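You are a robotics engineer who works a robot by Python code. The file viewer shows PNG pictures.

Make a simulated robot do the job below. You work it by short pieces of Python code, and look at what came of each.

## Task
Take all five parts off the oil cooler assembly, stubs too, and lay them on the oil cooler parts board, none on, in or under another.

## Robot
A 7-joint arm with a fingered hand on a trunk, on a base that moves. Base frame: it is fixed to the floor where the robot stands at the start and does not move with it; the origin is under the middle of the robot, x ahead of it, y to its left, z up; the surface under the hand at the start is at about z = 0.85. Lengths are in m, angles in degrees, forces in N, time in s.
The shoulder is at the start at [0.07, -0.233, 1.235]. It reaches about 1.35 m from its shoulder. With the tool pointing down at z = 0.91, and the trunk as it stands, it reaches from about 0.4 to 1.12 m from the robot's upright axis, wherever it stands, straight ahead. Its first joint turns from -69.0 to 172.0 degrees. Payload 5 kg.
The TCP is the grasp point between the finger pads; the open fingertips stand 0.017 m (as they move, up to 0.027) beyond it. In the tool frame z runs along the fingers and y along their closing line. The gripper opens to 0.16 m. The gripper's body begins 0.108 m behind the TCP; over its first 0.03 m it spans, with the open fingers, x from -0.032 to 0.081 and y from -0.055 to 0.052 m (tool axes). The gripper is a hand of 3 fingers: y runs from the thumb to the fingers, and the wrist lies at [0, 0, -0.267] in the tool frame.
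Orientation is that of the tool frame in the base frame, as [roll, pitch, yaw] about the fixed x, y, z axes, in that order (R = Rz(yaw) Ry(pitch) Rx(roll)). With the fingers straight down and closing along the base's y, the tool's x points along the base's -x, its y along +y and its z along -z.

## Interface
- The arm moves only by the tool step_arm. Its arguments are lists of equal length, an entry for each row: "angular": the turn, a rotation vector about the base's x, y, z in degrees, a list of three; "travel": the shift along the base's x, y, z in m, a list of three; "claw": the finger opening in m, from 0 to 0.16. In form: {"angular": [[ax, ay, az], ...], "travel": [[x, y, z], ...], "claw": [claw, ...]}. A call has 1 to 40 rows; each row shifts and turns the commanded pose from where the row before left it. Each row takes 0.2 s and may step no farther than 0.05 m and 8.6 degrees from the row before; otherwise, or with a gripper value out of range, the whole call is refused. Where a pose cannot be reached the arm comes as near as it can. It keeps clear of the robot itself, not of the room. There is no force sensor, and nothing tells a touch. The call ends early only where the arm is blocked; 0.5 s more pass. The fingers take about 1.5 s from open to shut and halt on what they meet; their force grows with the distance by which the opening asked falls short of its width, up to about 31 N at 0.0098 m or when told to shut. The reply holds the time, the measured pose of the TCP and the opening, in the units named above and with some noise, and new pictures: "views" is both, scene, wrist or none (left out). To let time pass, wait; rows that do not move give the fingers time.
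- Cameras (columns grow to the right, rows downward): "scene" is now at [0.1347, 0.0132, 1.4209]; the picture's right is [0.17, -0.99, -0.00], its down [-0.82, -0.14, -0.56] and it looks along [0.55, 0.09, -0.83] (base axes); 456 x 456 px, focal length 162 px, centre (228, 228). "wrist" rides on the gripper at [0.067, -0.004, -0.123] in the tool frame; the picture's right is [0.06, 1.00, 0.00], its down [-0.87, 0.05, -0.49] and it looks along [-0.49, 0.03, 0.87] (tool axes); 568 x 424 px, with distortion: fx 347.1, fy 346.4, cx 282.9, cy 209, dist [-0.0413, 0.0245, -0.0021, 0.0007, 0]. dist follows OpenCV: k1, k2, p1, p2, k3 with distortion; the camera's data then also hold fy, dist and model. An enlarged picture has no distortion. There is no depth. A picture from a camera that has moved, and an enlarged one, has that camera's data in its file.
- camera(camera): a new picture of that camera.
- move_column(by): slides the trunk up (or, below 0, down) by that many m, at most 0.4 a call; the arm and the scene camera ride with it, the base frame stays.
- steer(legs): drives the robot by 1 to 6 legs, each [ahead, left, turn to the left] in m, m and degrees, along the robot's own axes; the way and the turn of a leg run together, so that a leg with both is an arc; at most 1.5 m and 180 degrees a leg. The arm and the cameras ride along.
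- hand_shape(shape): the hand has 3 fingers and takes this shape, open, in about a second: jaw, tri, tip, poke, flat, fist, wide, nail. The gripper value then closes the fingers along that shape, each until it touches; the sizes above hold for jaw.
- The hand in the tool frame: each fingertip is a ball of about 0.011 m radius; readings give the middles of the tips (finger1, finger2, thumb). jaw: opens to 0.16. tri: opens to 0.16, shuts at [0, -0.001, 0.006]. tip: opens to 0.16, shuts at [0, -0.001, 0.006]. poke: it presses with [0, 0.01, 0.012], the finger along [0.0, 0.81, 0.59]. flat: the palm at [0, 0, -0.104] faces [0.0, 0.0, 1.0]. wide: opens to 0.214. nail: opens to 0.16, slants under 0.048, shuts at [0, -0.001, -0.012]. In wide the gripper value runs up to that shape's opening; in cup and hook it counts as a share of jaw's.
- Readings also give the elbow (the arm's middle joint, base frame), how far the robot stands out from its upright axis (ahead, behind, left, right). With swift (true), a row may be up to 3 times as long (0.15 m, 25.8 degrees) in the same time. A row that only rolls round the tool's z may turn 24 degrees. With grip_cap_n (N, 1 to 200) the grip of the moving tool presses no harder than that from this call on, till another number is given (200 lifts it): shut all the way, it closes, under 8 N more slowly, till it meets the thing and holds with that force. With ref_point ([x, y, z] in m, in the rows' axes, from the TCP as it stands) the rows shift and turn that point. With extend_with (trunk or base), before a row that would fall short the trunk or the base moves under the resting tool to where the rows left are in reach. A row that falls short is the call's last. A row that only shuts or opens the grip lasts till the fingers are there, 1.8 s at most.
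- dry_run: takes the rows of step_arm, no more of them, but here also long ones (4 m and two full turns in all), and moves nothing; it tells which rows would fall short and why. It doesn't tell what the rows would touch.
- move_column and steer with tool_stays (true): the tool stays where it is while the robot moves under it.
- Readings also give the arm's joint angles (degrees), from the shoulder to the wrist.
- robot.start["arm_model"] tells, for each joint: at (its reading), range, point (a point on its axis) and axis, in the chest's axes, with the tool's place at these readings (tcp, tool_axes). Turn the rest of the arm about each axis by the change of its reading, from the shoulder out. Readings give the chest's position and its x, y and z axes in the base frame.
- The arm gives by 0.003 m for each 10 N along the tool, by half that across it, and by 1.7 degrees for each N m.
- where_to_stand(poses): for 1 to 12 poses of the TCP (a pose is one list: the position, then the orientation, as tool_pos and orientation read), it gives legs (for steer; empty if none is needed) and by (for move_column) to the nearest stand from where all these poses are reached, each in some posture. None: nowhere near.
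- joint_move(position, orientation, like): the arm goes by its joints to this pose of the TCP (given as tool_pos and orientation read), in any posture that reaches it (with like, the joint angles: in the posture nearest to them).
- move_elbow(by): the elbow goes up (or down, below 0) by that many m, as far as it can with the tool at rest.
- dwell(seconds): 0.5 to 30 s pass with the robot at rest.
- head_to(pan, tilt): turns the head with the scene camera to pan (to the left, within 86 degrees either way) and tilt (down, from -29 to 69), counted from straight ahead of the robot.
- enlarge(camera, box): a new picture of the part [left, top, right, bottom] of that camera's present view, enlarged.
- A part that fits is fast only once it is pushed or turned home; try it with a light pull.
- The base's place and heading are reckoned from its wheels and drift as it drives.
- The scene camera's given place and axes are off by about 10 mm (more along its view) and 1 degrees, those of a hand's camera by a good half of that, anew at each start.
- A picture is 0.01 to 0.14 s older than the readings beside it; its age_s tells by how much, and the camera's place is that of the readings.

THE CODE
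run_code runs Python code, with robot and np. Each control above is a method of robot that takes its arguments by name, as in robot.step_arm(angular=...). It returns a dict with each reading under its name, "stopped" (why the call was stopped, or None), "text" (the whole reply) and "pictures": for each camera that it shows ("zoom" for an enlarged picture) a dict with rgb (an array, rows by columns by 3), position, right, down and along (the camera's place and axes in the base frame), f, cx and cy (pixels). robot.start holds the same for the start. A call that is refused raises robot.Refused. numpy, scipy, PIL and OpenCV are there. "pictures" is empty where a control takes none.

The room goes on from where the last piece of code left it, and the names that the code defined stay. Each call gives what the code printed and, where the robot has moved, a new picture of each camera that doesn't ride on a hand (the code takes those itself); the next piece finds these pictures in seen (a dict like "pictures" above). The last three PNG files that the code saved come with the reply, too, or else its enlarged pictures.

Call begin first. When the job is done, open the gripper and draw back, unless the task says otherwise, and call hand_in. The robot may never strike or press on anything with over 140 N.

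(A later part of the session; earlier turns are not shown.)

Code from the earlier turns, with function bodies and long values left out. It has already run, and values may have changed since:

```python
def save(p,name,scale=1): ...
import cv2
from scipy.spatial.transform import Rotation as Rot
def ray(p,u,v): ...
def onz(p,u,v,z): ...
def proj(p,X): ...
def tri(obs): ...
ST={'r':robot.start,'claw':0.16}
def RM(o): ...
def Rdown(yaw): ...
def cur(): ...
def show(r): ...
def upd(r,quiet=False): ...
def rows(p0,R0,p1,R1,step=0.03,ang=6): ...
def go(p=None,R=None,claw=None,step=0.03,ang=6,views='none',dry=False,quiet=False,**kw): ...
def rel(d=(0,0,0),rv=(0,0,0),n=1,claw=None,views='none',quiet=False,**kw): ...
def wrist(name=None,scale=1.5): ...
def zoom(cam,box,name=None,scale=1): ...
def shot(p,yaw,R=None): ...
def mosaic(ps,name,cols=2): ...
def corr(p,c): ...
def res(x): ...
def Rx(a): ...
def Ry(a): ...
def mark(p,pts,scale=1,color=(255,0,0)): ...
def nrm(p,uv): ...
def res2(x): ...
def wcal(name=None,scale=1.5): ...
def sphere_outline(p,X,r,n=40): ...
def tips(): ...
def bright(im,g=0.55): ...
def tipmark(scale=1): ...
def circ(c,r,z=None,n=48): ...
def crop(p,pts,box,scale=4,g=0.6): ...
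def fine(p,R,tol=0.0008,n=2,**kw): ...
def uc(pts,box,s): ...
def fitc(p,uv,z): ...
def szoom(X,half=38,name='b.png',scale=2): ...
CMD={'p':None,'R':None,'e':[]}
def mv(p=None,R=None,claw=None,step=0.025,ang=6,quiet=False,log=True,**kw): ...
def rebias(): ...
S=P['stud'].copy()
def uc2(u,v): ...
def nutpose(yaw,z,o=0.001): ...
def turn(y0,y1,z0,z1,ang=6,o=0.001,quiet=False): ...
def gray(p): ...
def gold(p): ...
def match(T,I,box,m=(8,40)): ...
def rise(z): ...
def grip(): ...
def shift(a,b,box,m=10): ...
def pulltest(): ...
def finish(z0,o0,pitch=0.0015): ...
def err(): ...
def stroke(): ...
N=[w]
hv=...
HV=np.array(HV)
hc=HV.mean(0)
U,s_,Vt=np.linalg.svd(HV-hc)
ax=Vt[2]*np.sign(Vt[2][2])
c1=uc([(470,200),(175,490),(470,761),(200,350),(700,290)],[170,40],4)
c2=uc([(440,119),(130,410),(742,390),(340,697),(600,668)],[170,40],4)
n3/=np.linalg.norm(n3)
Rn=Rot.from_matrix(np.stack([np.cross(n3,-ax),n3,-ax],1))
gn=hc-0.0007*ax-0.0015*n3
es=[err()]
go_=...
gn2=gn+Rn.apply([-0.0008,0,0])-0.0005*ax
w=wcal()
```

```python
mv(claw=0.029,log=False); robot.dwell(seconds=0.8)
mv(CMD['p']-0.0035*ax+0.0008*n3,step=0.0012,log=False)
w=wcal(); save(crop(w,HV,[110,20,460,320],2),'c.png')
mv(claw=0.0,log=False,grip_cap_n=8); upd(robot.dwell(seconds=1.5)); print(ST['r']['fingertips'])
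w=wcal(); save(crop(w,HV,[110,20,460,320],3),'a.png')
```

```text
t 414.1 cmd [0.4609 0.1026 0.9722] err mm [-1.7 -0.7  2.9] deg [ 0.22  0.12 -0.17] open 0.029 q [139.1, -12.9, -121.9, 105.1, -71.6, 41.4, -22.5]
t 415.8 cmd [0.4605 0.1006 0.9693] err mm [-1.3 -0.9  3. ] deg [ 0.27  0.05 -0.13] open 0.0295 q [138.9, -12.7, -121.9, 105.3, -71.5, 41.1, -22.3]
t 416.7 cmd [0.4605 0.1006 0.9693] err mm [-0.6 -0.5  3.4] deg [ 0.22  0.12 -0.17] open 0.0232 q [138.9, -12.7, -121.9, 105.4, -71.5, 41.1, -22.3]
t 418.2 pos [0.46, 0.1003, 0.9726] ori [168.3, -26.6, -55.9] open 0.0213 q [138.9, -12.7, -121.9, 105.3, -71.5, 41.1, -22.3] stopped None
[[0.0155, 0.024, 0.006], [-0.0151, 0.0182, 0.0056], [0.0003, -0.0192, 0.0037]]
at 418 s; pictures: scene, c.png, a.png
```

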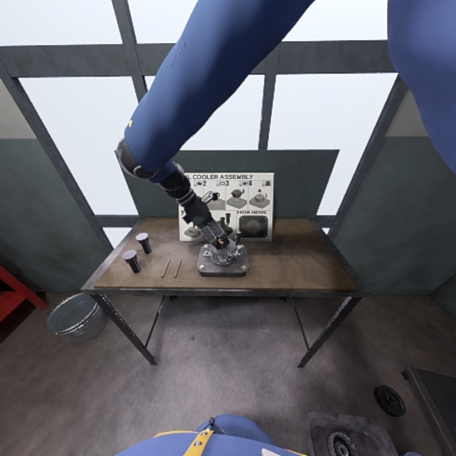

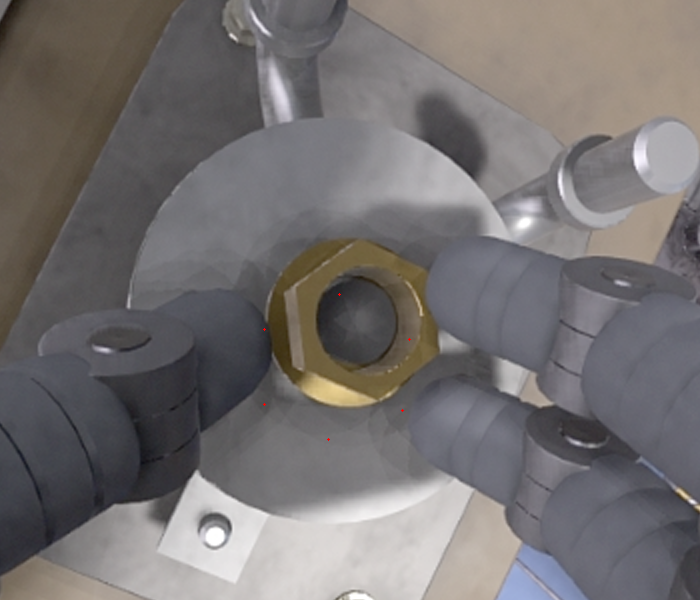

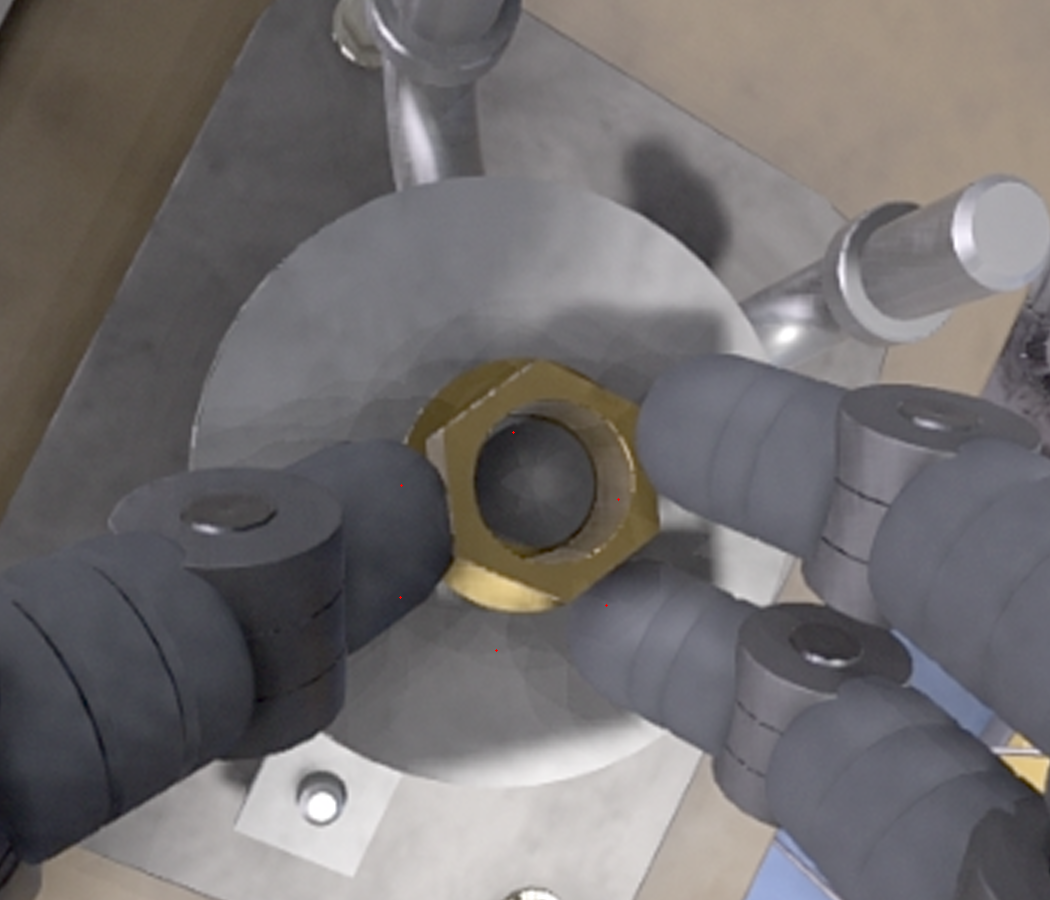

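```python
mv(claw=0.03,log=False); robot.dwell(seconds=0.6); mv(claw=0.045,log=False); robot.dwell(seconds=0.6)
mv(CMD['p']+0.02*ax+[0,0,0.01],step=0.006,log=False); es=[err()]
mv([0.461,0.10,1.03],Rdown(119),log=False); es.append(err())
mv([0.461,0.085,1.02],Rdown(95),log=False); es.append(err()); print(np.mean(es,0))
upd(robot.dwell(seconds=0.5),True); N=[wcal()]
save(crop(N[0],np.array([[0,0,-5.]]),[170,40,400,270],4),'a.png')
z=szoom([0.46,0.09,0.97],20,'b.png',2)
```

```text
t 419.4 cmd [0.4605 0.1006 0.9693] err mm [-0.1 -1.   1.4] deg [ 0.22  0.12 -0.17] open 0.0288 q [138.9, -12.7, -121.9, 105.4, -71.5, 41.0, -22.2]
t 420.9 cmd [0.4605 0.1006 0.9693] err mm [-1.9 -0.4  4.6] deg [ 0.45 -0.04 -0.24] open 0.0482 q [139.0, -12.6, -121.8, 105.5, -71.5, 40.9, -22.1]
t 422.9 cmd [0.4588 0.1101 0.9967] err mm [-0.2  0.2  2.2] deg [ 0.35  0.11 -0.03] open 0.044 q [141.2, -13.2, -121.3, 104.0, -72.3, 43.8, -24.2]
t 425.1 cmd [0.461 0.1   1.03 ] err mm [ 0.1 -2.4  0.8] deg [ 0.35  0.19 -0.1 ] open 0.0439 q [136.2, 10.7, -113.2, 112.9, -58.7, 36.5, -15.8]
t 427.1 cmd [0.461 0.085 1.02 ] err mm [0.  0.1 0.6] deg [ 0.79  0.17 -0.1 ] open 0.0439 q [134.0, 12.9, -111.5, 114.2, -61.2, 34.5, 7.3]
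[-0.     -0.0007  0.0012  0.4971  0.1558 -0.075 ]
at 428 s; pictures: scene, a.png, b.png
```

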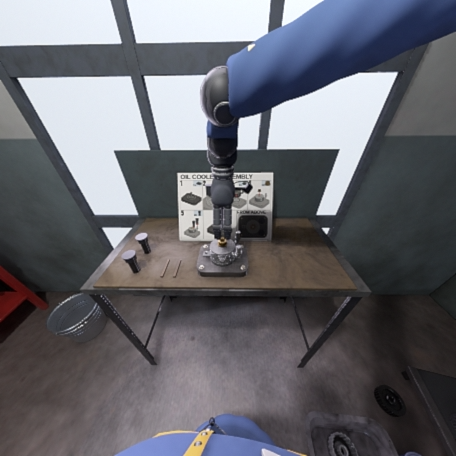

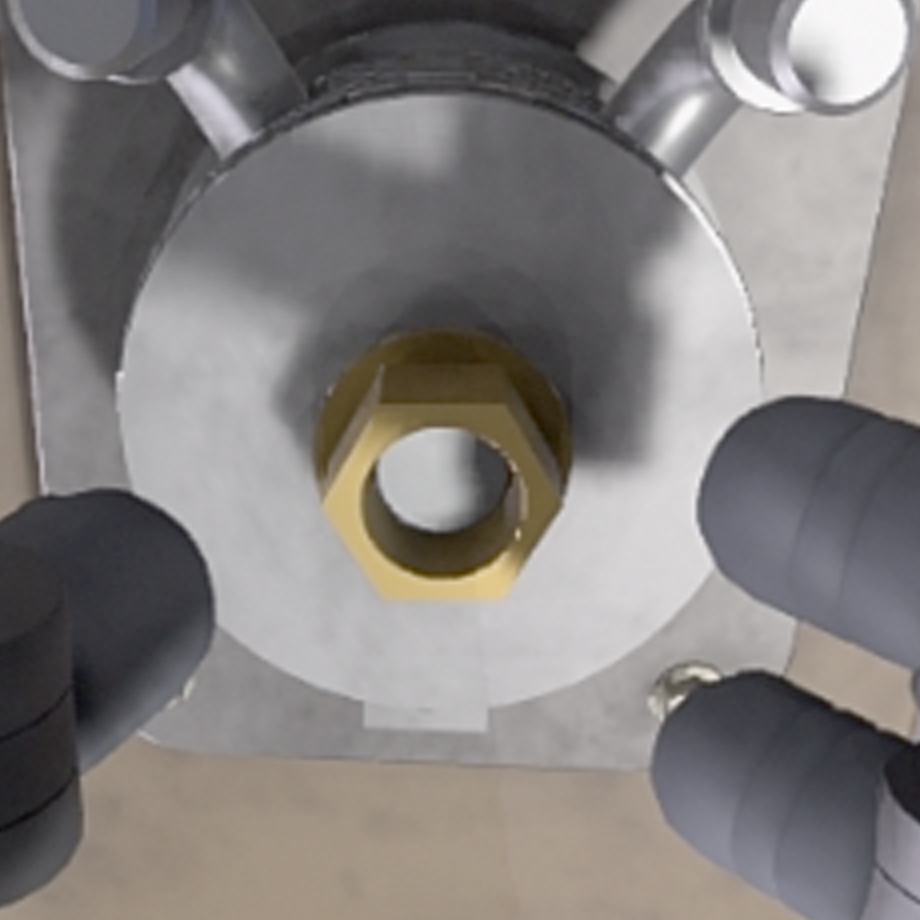

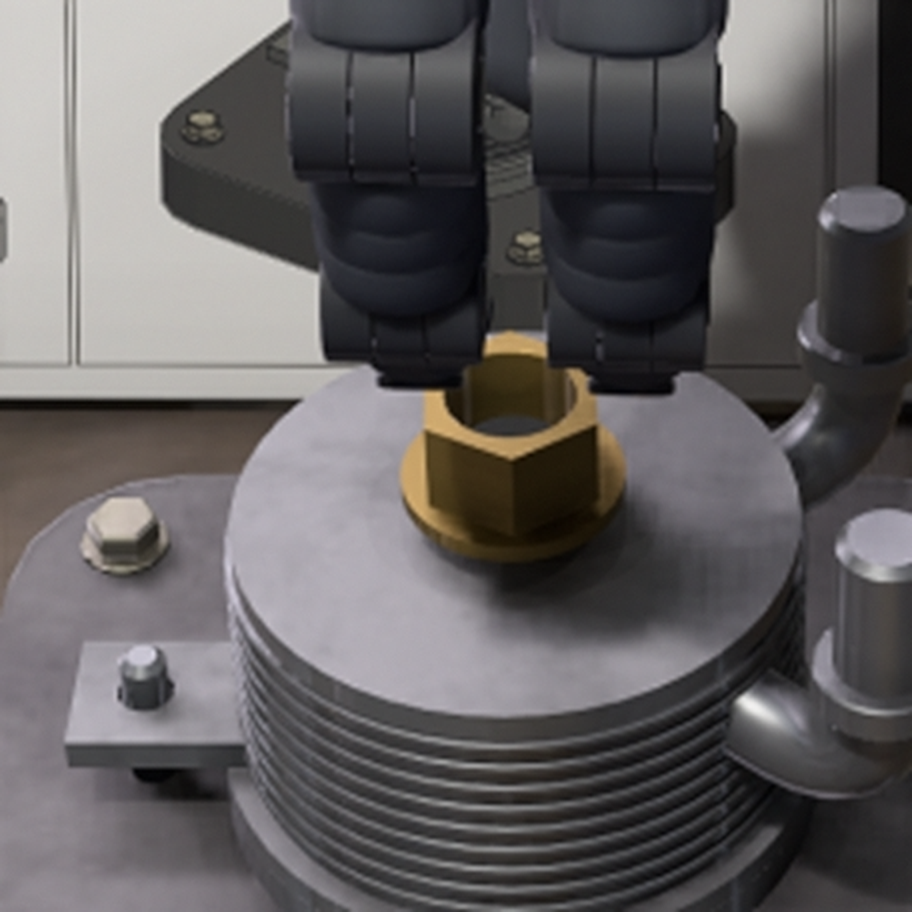

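```python
hv=uc([(380,403),(507,402),(562,505),(500,599),(386,599),(322,505)],[170,40],4)
for z in (0.969,0.972,0.975): print(z,fitc(N[0],hv,z))
X=np.array([onz(N[0],u,v,0.972) for u,v in hv]); c=X.mean(0); a=np.degrees(np.arctan2(X[:,1]-c[1],X[:,0]-c[0]))%60; print(c,a)
CMD['p']=CMD['p']+[0,-0.0005,0.0012]
S[:2]=(c[:2]+[0.461,0.0913])/2
yw=float(np.median(a))+60
mv(*nutpose(yw,1.0,0.0015),claw=0.04,log=False); mv(*nutpose(yw,0.985,0.0015),step=0.006,log=False); mv(*nutpose(yw,0.972,0.0015),step=0.004,log=False)
robot.dwell(seconds=0.5)
w=wcal(); save(crop(w,X,[110,20,460,320],3),'a.png')
```

```text
0.969 [0.4604 0.0923 0.0162]
0.972 [0.4606 0.091  0.0159]
0.975 [0.4607 0.0898 0.0157]
[0.4605 0.0911 0.972 ] [8.1008 8.2794 8.2686 7.6178 9.1998 8.628 ]
t 429.0 cmd [0.4622 0.0907 1.    ] err mm [-1.3  0.5 -0.5] deg [ 0.74 -0.3  -0.17] open 0.0392 q [130.7, 12.6, -109.6, 114.6, -63.4, 31.3, 34.6]
t 429.9 cmd [0.4622 0.0907 0.985 ] err mm [ 1.4 -1.   0.8] deg [ 0.74 -0.3  -0.07] open 0.0392 q [129.5, 12.5, -110.0, 115.0, -63.1, 29.8, 34.7]
t 431.0 cmd [0.4622 0.0907 0.972 ] err mm [-0.8 -0.1 -0.4] deg [ 0.71 -0.39 -0.07] open 0.0392 q [128.5, 12.3, -110.3, 115.3, -62.8, 28.5, 35.1]
at 432 s; pictures: scene, a.png
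```

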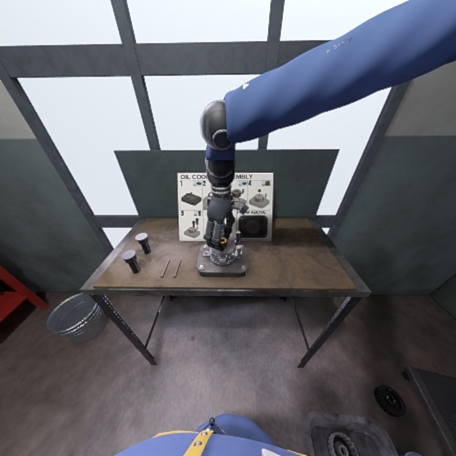

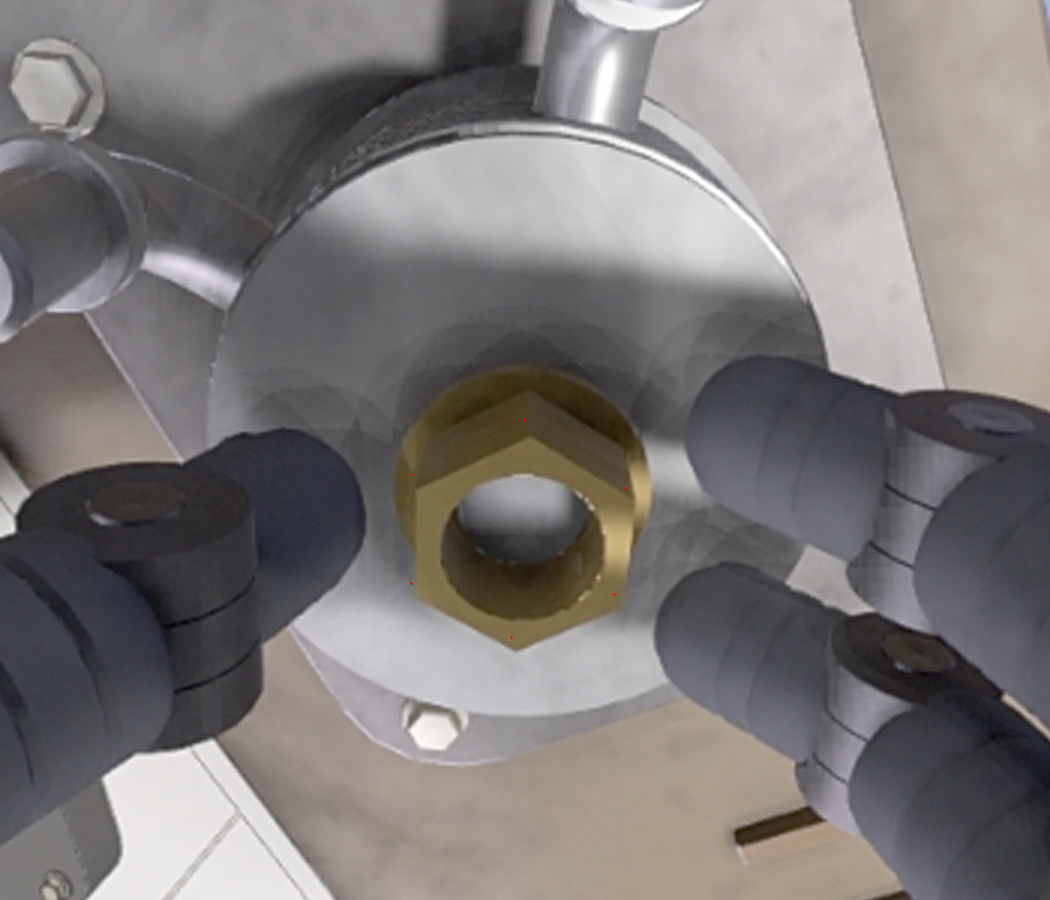

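```python
mv(CMD['p']+CMD['R'].apply([0,-0.0008,0.001]),log=False)
mv(claw=0.0,log=False,grip_cap_n=12); upd(robot.dwell(seconds=1.5)); print(ST['r']['fingertips'])
w1=wcal()
mv(CMD['p']+[0,0,0.006],step=0.0012,log=False); robot.dwell(seconds=0.5)
w2=wcal(); mosaic([crop(x,X,[160,70,420,290],2) for x in (w1,w2)],'a.png')
```

```text
t 432.2 cmd [0.4629 0.0904 0.971 ] err mm [-0.4 -0.7 -0.4] deg [ 0.74 -0.3  -0.07] open 0.0392 q [128.4, 12.3, -110.3, 115.2, -62.8, 28.4, 35.0]
t 433.5 cmd [0.4629 0.0904 0.971 ] err mm [ 0.5 -0.9  0.5] deg [ 0.71 -0.39 -0.07] open 0.018 q [128.4, 12.3, -110.3, 115.2, -62.8, 28.4, 35.0]
t 435.0 pos [0.4633, 0.0895, 0.9713] ori [-179.8, 0.8, -111.7] open 0.0184 q [128.4, 12.3, -110.3, 115.3, -62.8, 28.4, 35.0] stopped None
[[0.0145, 0.0203, 0.0066], [-0.0154, 0.0194, 0.0055], [-0.0001, -0.0208, 0.0051]]
t 436.5 cmd [0.4629 0.0904 0.977 ] err mm [-0.9 -0.3  1.4] deg [ 0.71 -0.39  0.03] open 0.0186 q [129.3, 12.3, -110.6, 115.2, -62.3, 29.1, 35.0]
at 437 s; pictures: scene, a.png
```

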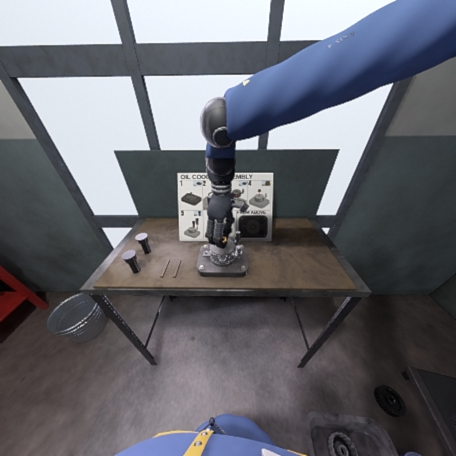

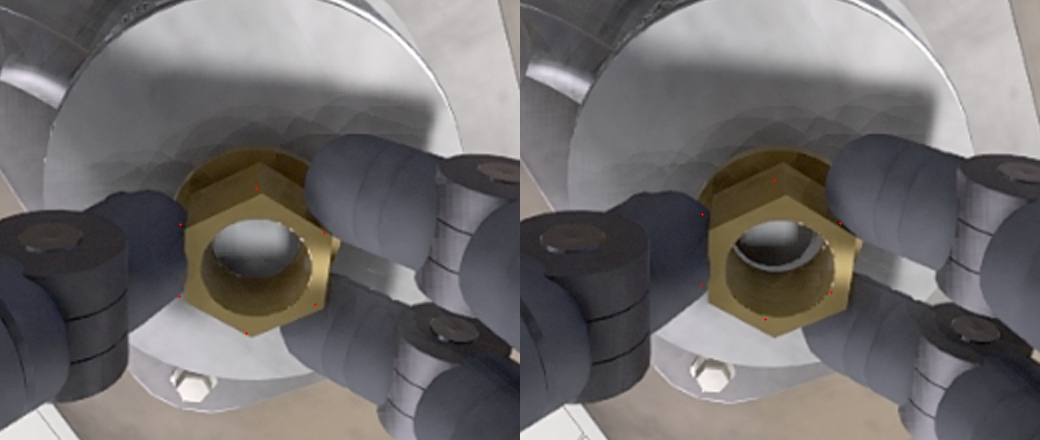

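```python
mv(CMD['p']+[0,0,0.015],step=0.003,log=False)
mv(CMD['p']+[0,0,0.03],step=0.008,log=False)
mv([0.50,0.265,1.0],Rdown(95),step=0.015,ang=4,log=False); es=[err()]
mv([0.50,0.265,0.93],step=0.012,log=False); es.append(err())
mv([0.50,0.265,0.895],step=0.007,log=False); es.append(err()); print(np.mean(es,0))
upd(robot.head_to(pan=22,tilt=38),True)
w=wcal('a.png',1.5)
z=szoom([0.50,0.265,0.89],28,'b.png',2)
```

```text
t 438.7 cmd [0.4629 0.0904 0.992 ] err mm [-0.3 -0.4  0.6] deg [ 0.61 -0.35 -0.07] open 0.0186 q [130.1, 12.5, -110.0, 114.7, -63.1, 30.5, 34.5]
t 439.9 cmd [0.4629 0.0904 1.022 ] err mm [-0.8 -0.1  0.1] deg [ 0.78 -0.2   0.03] open 0.0186 q [131.9, 12.9, -108.8, 113.7, -64.5, 33.2, 33.5]
t 442.7 cmd [0.5   0.265 1.   ] err mm [-0.7 -0.6  0.6] deg [0.59 0.15 0.  ] open 0.0186 q [130.5, -5.6, -111.6, 94.5, -59.8, 38.0, 7.8]
t 444.3 cmd [0.5   0.265 0.93 ] err mm [-0.6  1.3  0.2] deg [0.59 0.15 0.  ] open 0.0186 q [126.1, -6.5, -113.7, 96.3, -57.4, 32.4, 9.9]
t 445.8 cmd [0.5   0.265 0.895] err mm [-0.7  0.4  0.4] deg [ 0.58  0.25 -0.1 ] open 0.0186 q [123.5, -7.0, -114.7, 96.7, -56.7, 29.6, 10.4]
[-0.0007  0.0004  0.0004  0.5862  0.1849 -0.0326]
at 447 s; pictures: scene, a.png, b.png
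```

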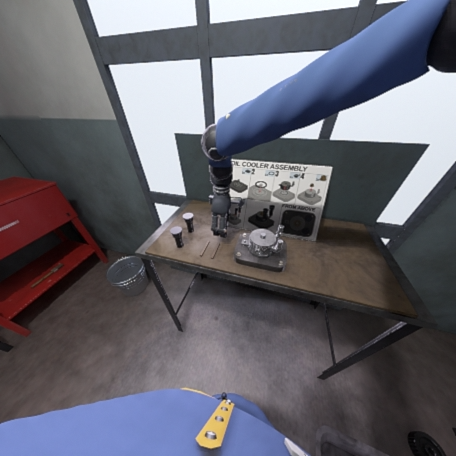

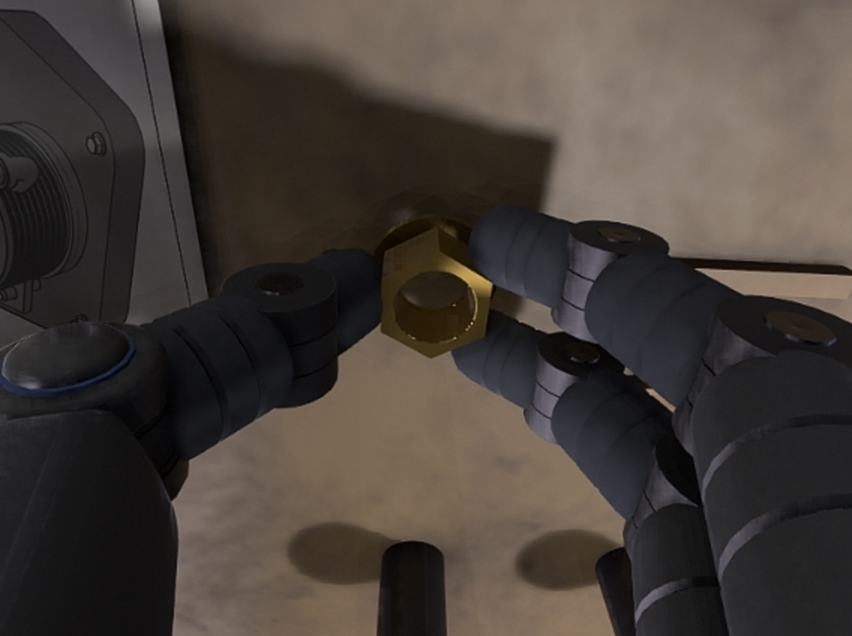

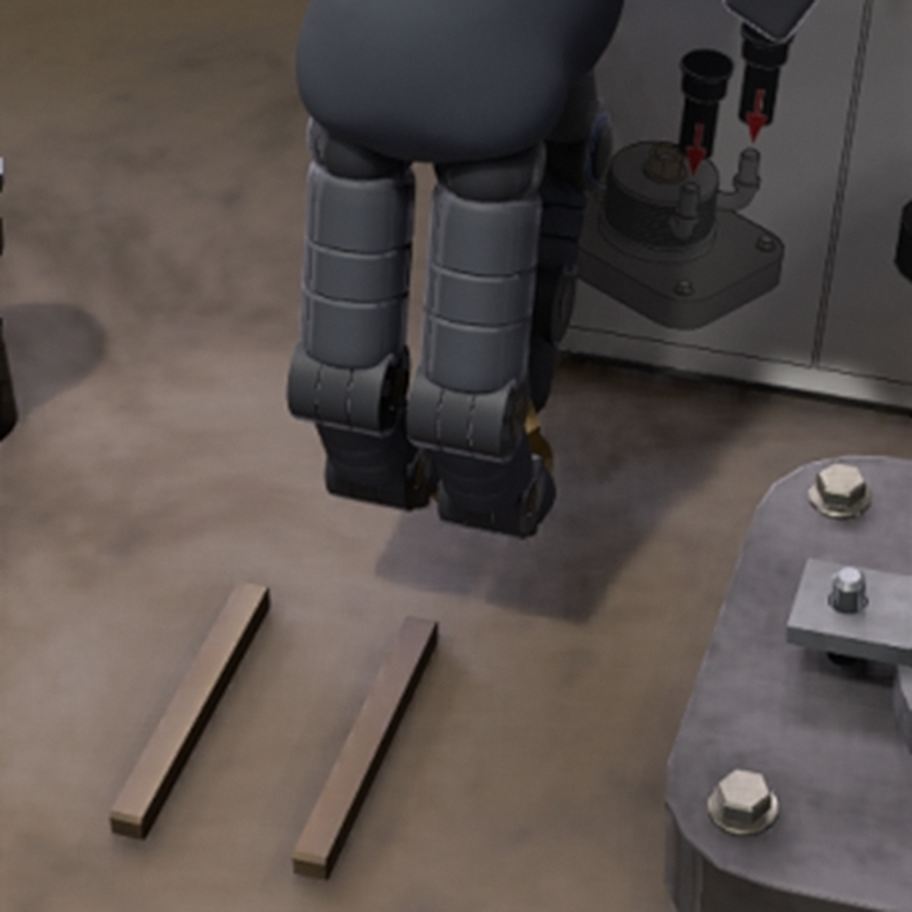

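```python
def zoomrate(a,b,box=(330,10,560,125)):
    A=gray(a);B=gray(b); A=(A-cv2.GaussianBlur(A,(0,0),8))/cv2.GaussianBlur(A,(0,0),8); B=(B-cv2.GaussianBlur(B,(0,0),8))/cv2.GaussianBlur(B,(0,0),8)
    return shift({'rgb':np.repeat(np.clip(A*600+128,0,255)[...,None],3,2)},{'rgb':np.repeat(np.clip(B*600+128,0,255)[...,None],3,2)},box,8)
mv([0.502,0.265,0.884],step=0.004,log=False); robot.dwell(seconds=0.5); a=wrist()
for zz in (0.882,0.880,0.878,0.876):
    mv([0.502,0.265,zz],log=False); robot.dwell(seconds=0.5); b=wrist()
    s=shift(a,b,(255,365,300,412),8); print(zz,s,shift(a,b,(470,165,555,205),8)); a=b
    if abs(s[1])<1.0: break
save(b,'a.png',1.5); z=szoom([0.50,0.265,0.89],28,'b.png',2)
```

```text
t 447.8 cmd [0.502 0.265 0.884] err mm [-1.4  1.2  0.8] deg [0.59 0.15 0.  ] open 0.0186 q [122.7, -7.2, -115.1, 96.5, -56.5, 28.8, 10.3]
t 448.8 cmd [0.502 0.265 0.882] err mm [0.  2.2 1. ] deg [0.69 0.16 0.  ] open 0.0186 q [122.6, -7.3, -115.2, 96.4, -56.4, 28.7, 10.3]
0.882 [1.     2.6667 0.9966] [4.     1.3333 0.9825]
t 449.9 cmd [0.502 0.265 0.88 ] err mm [-0.4  1.5  0.5] deg [0.69 0.16 0.  ] open 0.0186 q [122.5, -7.3, -115.2, 96.5, -56.4, 28.5, 10.3]
0.88 [-0.6667  2.3333  0.9971] [8.     2.3333 0.9713]
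t 450.8 cmd [0.502 0.265 0.878] err mm [-0.3  1.2  2.1] deg [ 0.7   0.06 -0.  ] open 0.0186 q [122.4, -7.2, -115.2, 96.6, -56.4, 28.4, 10.3]
0.878 [0.    1.    0.999] [8.     2.     0.9779]
t 451.9 cmd [0.502 0.265 0.876] err mm [0.6 1.  4.3] deg [ 0.6   0.05 -0.1 ] open 0.019 q [122.4, -7.4, -115.3, 96.3, -56.5, 28.5, 10.2]
0.876 [0.6667 0.3333 0.9979] [-0.6667 -0.3333  0.9948]
at 452 s; pictures: scene, a.png, b.png
```

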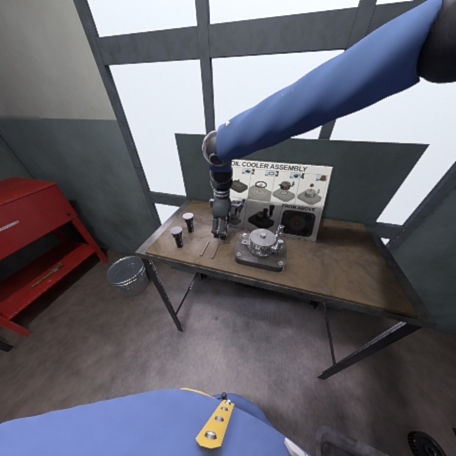

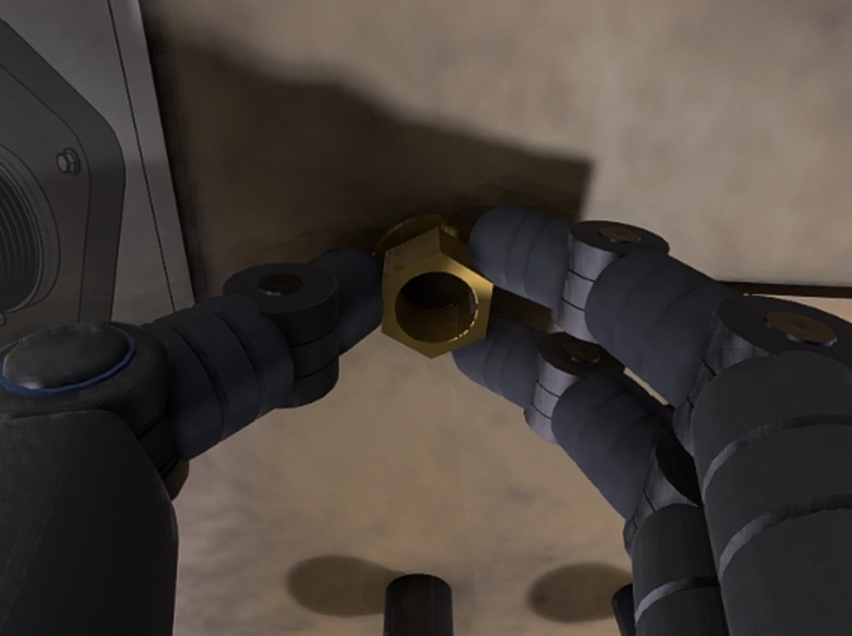

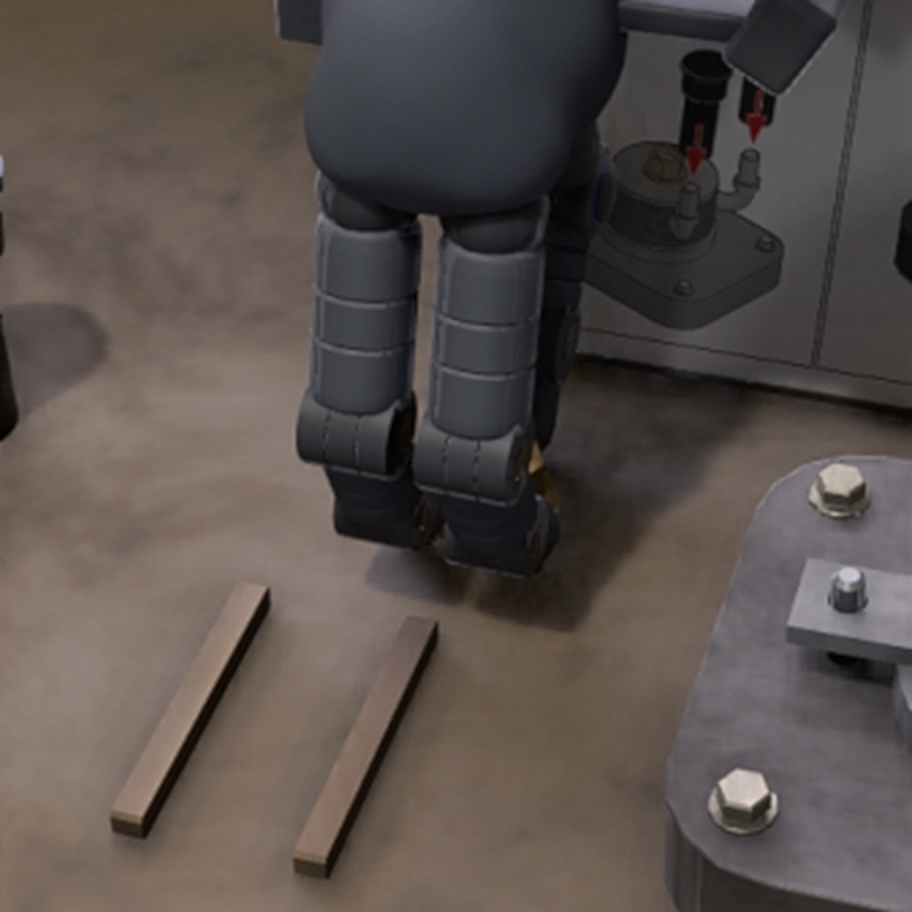

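```python
mv([0.502,0.265,0.8795],log=False)
mv(claw=0.034,log=False); robot.dwell(seconds=0.8)
mv([0.502,0.265,0.92],step=0.008,log=False); es=[err()]
mv([0.48,0.24,1.04],step=0.02,log=False); es.append(err())
z=szoom([0.47,0.29,0.89],38,'a.png',2)
mv([0.44,0.09,1.05],Rdown(5),ang=8,log=False); es.append(err()); print(np.mean(es,0))
upd(robot.head_to(pan=7,tilt=35),True); es.append(err())
w=wcal('b.png',2)
```

```text
t 452.9 cmd [0.502  0.265  0.8795] err mm [0.2 1.  1.2] deg [ 0.41 -0.06 -0.  ] open 0.0183 q [122.5, -7.3, -115.2, 96.5, -56.5, 28.3, 10.4]
t 454.4 cmd [0.502  0.265  0.8795] err mm [0.1 1.1 0.9] deg [0.5  0.04 0.1 ] open 0.0356 q [122.4, -7.3, -115.2, 96.5, -56.5, 28.4, 10.3]
t 456.8 cmd [0.502 0.265 0.92 ] err mm [1.3 1.1 0.2] deg [ 0.6   0.05 -0.  ] open 0.0333 q [125.3, -6.6, -114.0, 96.1, -57.2, 31.6, 9.8]
t 458.7 cmd [0.48 0.24 1.04] err mm [0.4 0.4 0.3] deg [ 0.6   0.05 -0.  ] open 0.0333 q [133.3, -2.3, -109.3, 97.9, -61.4, 39.7, 8.2]
t 461.6 cmd [0.44 0.09 1.05] err mm [ 0.9 -0.5 -1. ] deg [ 0.03 -0.3   0.1 ] open 0.0333 q [131.4, 13.7, -103.5, 114.6, -69.8, 34.5, 97.4]
[ 0.0009  0.0003 -0.0002  0.4073 -0.0647  0.0333]
at 463 s; pictures: scene, a.png, b.png
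```

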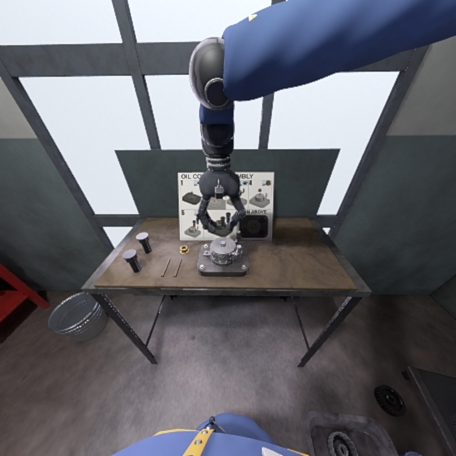

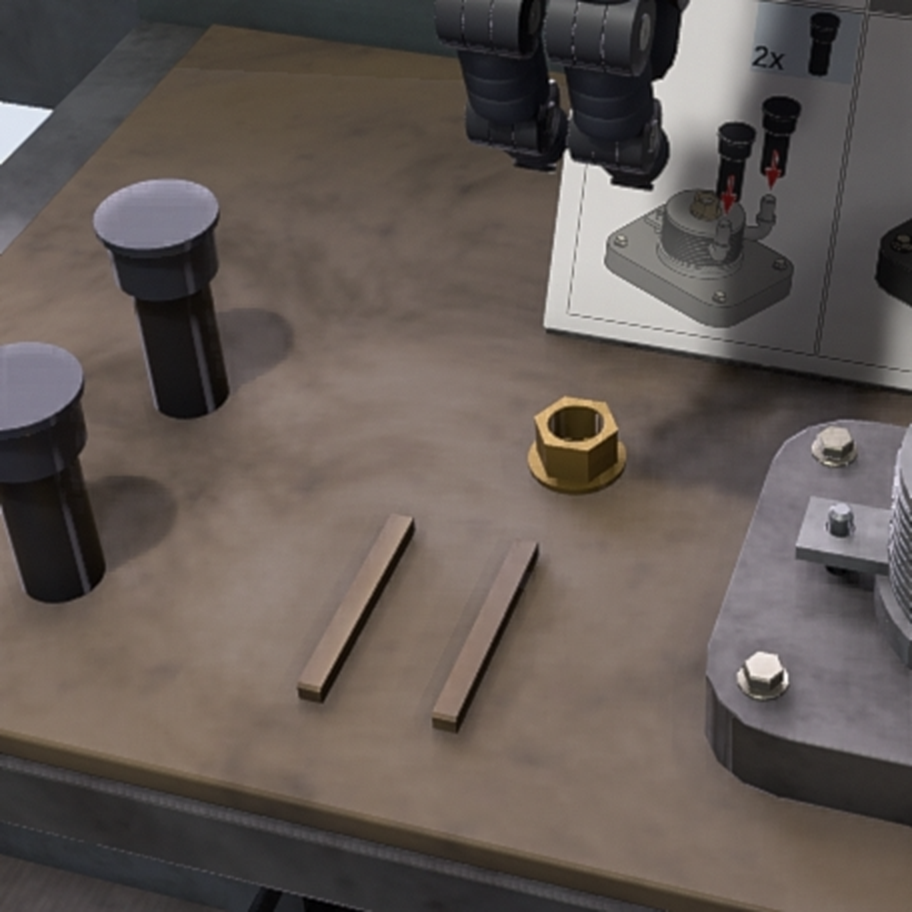

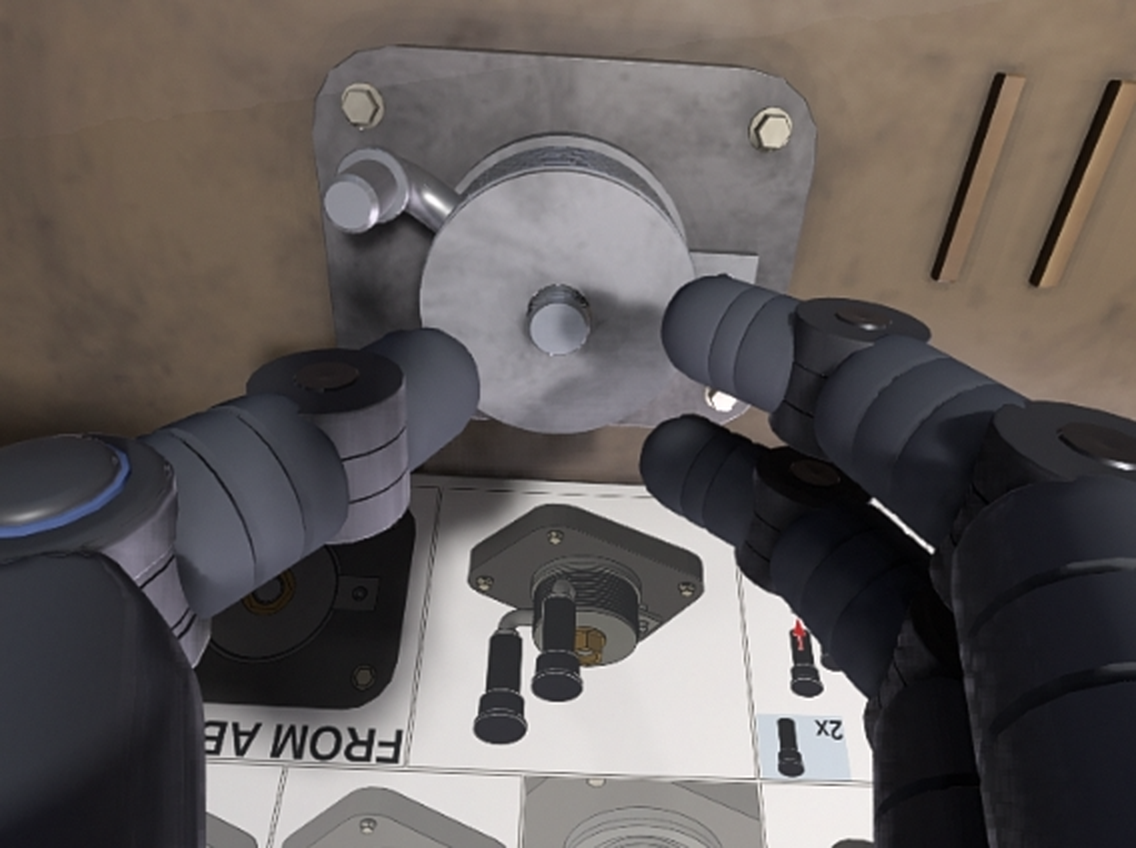

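```python
CMD['p']=CMD['p']+[0.0005,0.0002,0]
print(onz(w,559/2,327/2,0.962), fitc(w,[(560/2,169/2),(420/2,300/2),(560/2,433/2),(684/2,240/2),(450/2,215/2)],0.949))
S[:2]=[0.4606,0.0910]
mv(*nutpose(5.4,1.02,0.0008),claw=0.125,log=False); robot.dwell(seconds=1.2); es=[err()]
mv(*nutpose(5.4,0.99,0.0008),step=0.01,log=False); upd(robot.dwell(seconds=0.5),True); es.append(err()); print(ST['r']['fingertips'])
w=wcal(); pts=np.vstack([circ(S,0.047,0.949),circ(S,0.009,0.962,16)]); save(crop(w,pts,[0,0,568,424],2),'a.png')
z=szoom([0.46,0.09,0.96],34,'b.png',2)
```

```text
[0.4605 0.0933 0.962 ] [0.4608 0.0934 0.0472]
t 463.6 cmd [0.4607 0.0902 1.02  ] err mm [ 0.2 -0.1 -0.3] deg [-0.06 -0.41  0.2 ] open 0.1113 q [129.0, 13.1, -105.3, 113.3, -69.3, 31.8, 95.4]
t 466.0 cmd [0.4607 0.0902 0.99  ] err mm [-0.9  1.6  1. ] deg [-0.15 -0.52  0.2 ] open 0.1241 q [127.2, 12.8, -106.3, 114.4, -68.0, 29.1, 96.5]
[[0.0154, 0.0728, 0.0058], [-0.0149, 0.0724, 0.0075], [0.0008, -0.0758, 0.0054]]
at 467 s; pictures: scene, a.png, b.png
```

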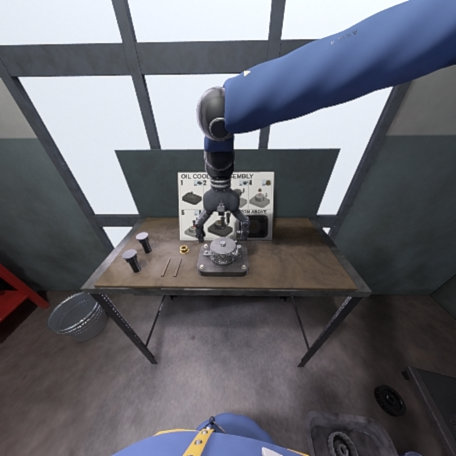

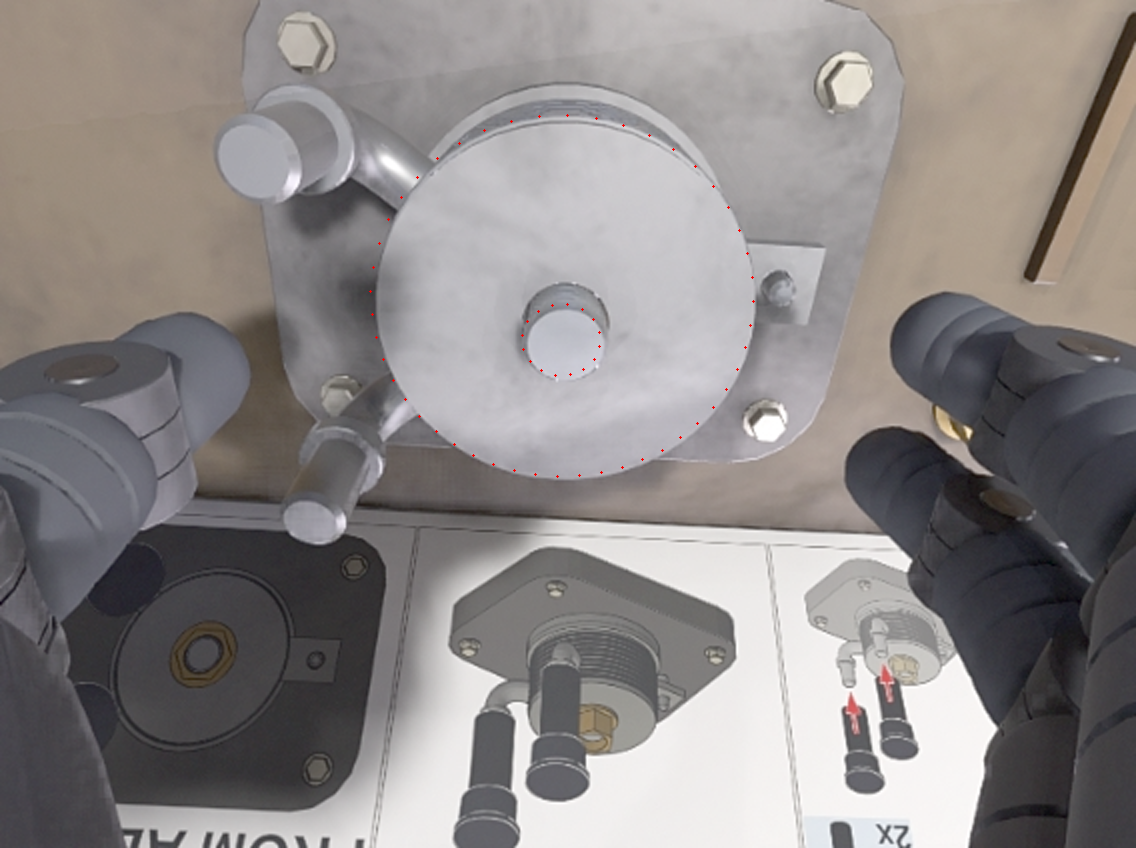

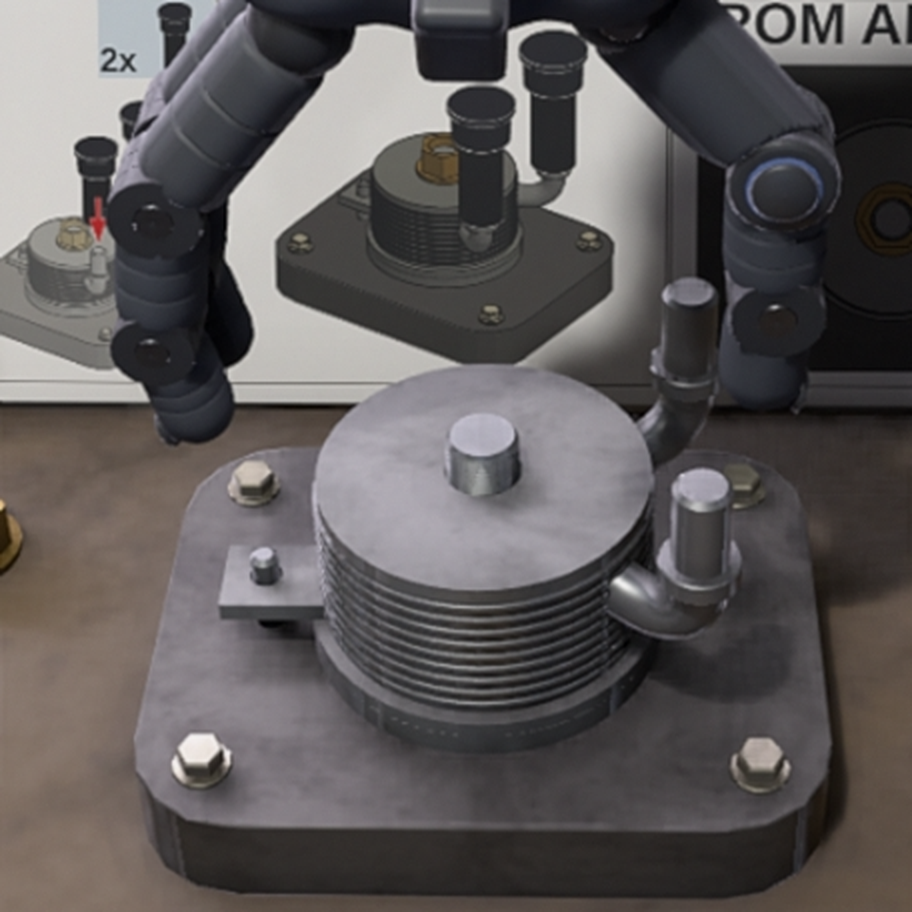

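```python
CMD['R']=Rot.from_rotvec([-0.06,-0.45,0.15],degrees=True)*CMD['R']
S[:2]=[0.4611,0.0918]
mv(*nutpose(5.4,0.965,0.001),step=0.008,log=False)
mv(*nutpose(5.4,0.937,0.001),step=0.006,log=False)
mv(claw=0.105,log=False); robot.dwell(seconds=0.6)
w1=wcal()
mv(claw=0.0,log=False,grip_cap_n=200); upd(robot.dwell(seconds=1.5)); print(ST['r']['fingertips'],err())
w=wcal(); save(crop(w,pts,[0,0,568,424],2),'a.png')
z=szoom([0.46,0.09,0.96],34,'b.png',2)
```

```text
t 467.8 cmd [0.4612 0.0908 0.965 ] err mm [-0.7 -0.5 -0.2] deg [-0.11  0.09 -0.3 ] open 0.1241 q [125.5, 12.4, -107.4, 114.8, -66.9, 27.3, 97.5]
t 469.1 cmd [0.4612 0.0908 0.937 ] err mm [-0.6  0.3  0.3] deg [-0.11  0.09 -0.3 ] open 0.1241 q [123.3, 12.1, -108.2, 115.4, -66.4, 24.6, 98.1]
t 470.6 cmd [0.4612 0.0908 0.937 ] err mm [-0.6  0.2  0.5] deg [-0.11  0.09 -0.3 ] open 0.1035 q [123.3, 12.1, -108.2, 115.4, -66.4, 24.6, 98.1]
t 472.8 cmd [0.4612 0.0908 0.937 ] err mm [-0.7  0.1  0.3] deg [-0.01  0.1  -0.3 ] open 0.0826 q [123.3, 12.2, -108.2, 115.4, -66.3, 24.6, 98.1]
t 474.3 pos [0.4605, 0.0909, 0.9373] ori [-180.0, -0.1, -174.9] open 0.0827 q [123.3, 12.2, -108.2, 115.5, -66.3, 24.6, 98.1] stopped None
[[0.0144, 0.0508, 0.006], [-0.0148, 0.051, 0.0058], [0.0003, -0.0552, 0.0048]] [-0.0007  0.0001  0.0003 -0.0092  0.0996 -0.3   ]
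at 474 s; pictures: scene, a.png, b.png
```

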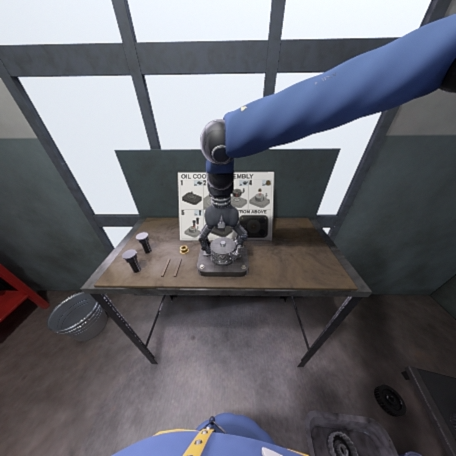

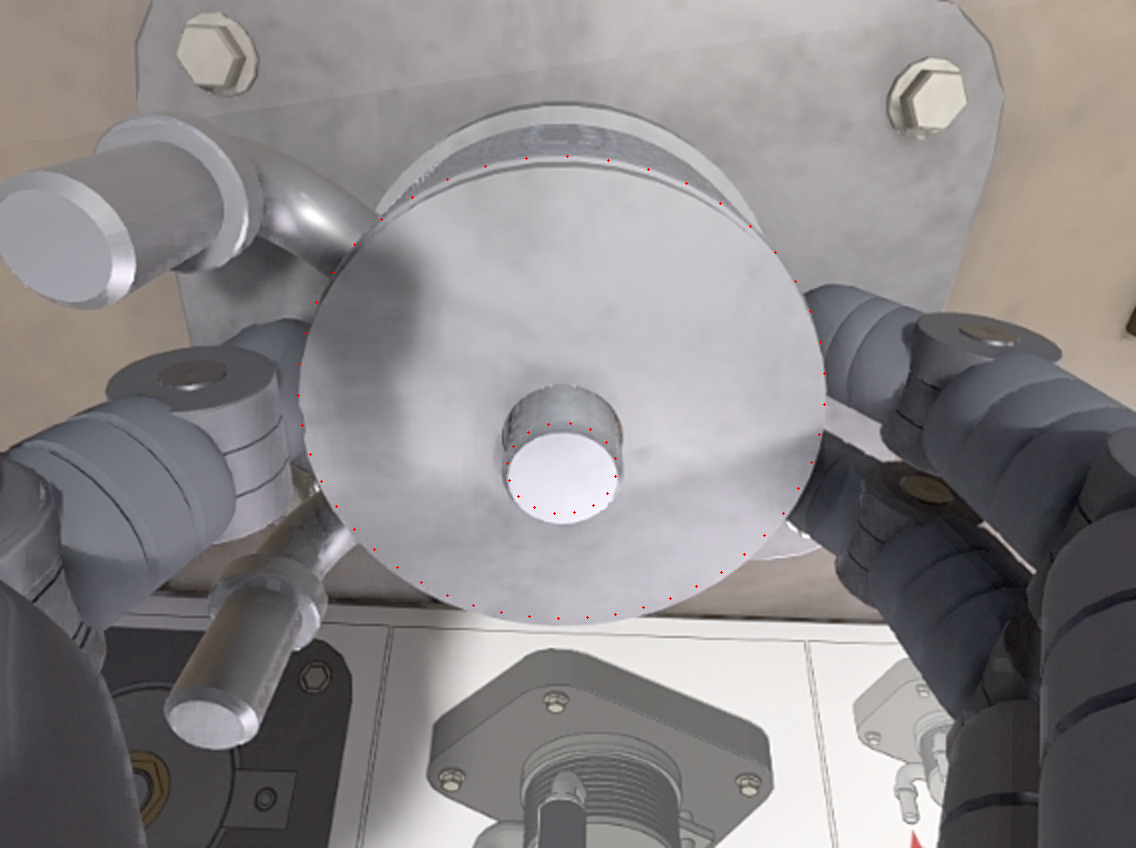

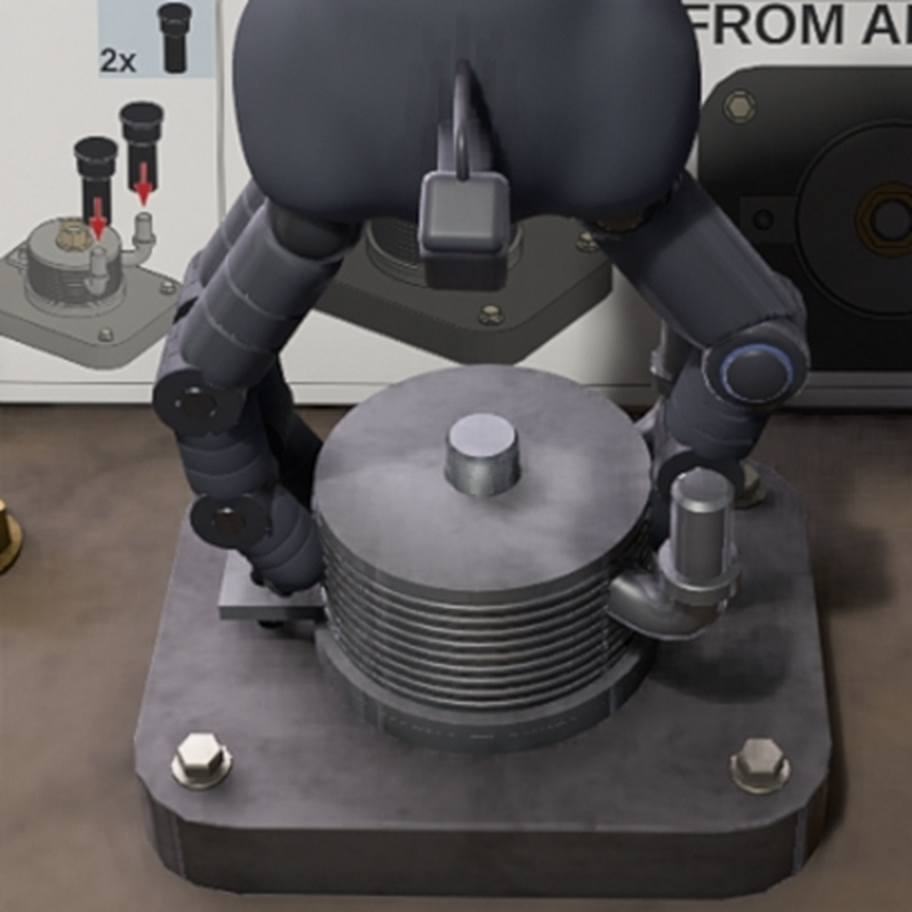

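```python
zs=[z]
for dz in (0.006,0.008,0.01):
    mv(CMD['p']+[0,0,dz],step=0.002,log=False)
    if err()[2]<-0.0045: print('lag'); break
w=wcal(); save(crop(w,pts,[0,0,568,424],2),'a.png')
z=szoom([0.46,0.09,0.96],34,'b.png',2)
```

```text
t 475.4 cmd [0.4612 0.0908 0.943 ] err mm [-0.8 -0.  -1.6] deg [-0.11  0.09 -0.3 ] open 0.0827 q [123.6, 12.2, -107.9, 115.4, -66.6, 25.0, 98.0]
t 476.7 cmd [0.4612 0.0908 0.951 ] err mm [-1.2 -0.1  0.8] deg [-0.11  0.09 -0.3 ] open 0.0827 q [124.5, 12.3, -107.8, 115.1, -66.6, 26.1, 97.8]
t 478.2 cmd [0.4612 0.0908 0.961 ] err mm [0.  0.3 0.7] deg [-0.01  0.1  -0.3 ] open 0.0827 q [125.1, 12.5, -107.3, 115.0, -67.0, 26.9, 97.6]
at 478 s; pictures: scene, a.png, b.png
```

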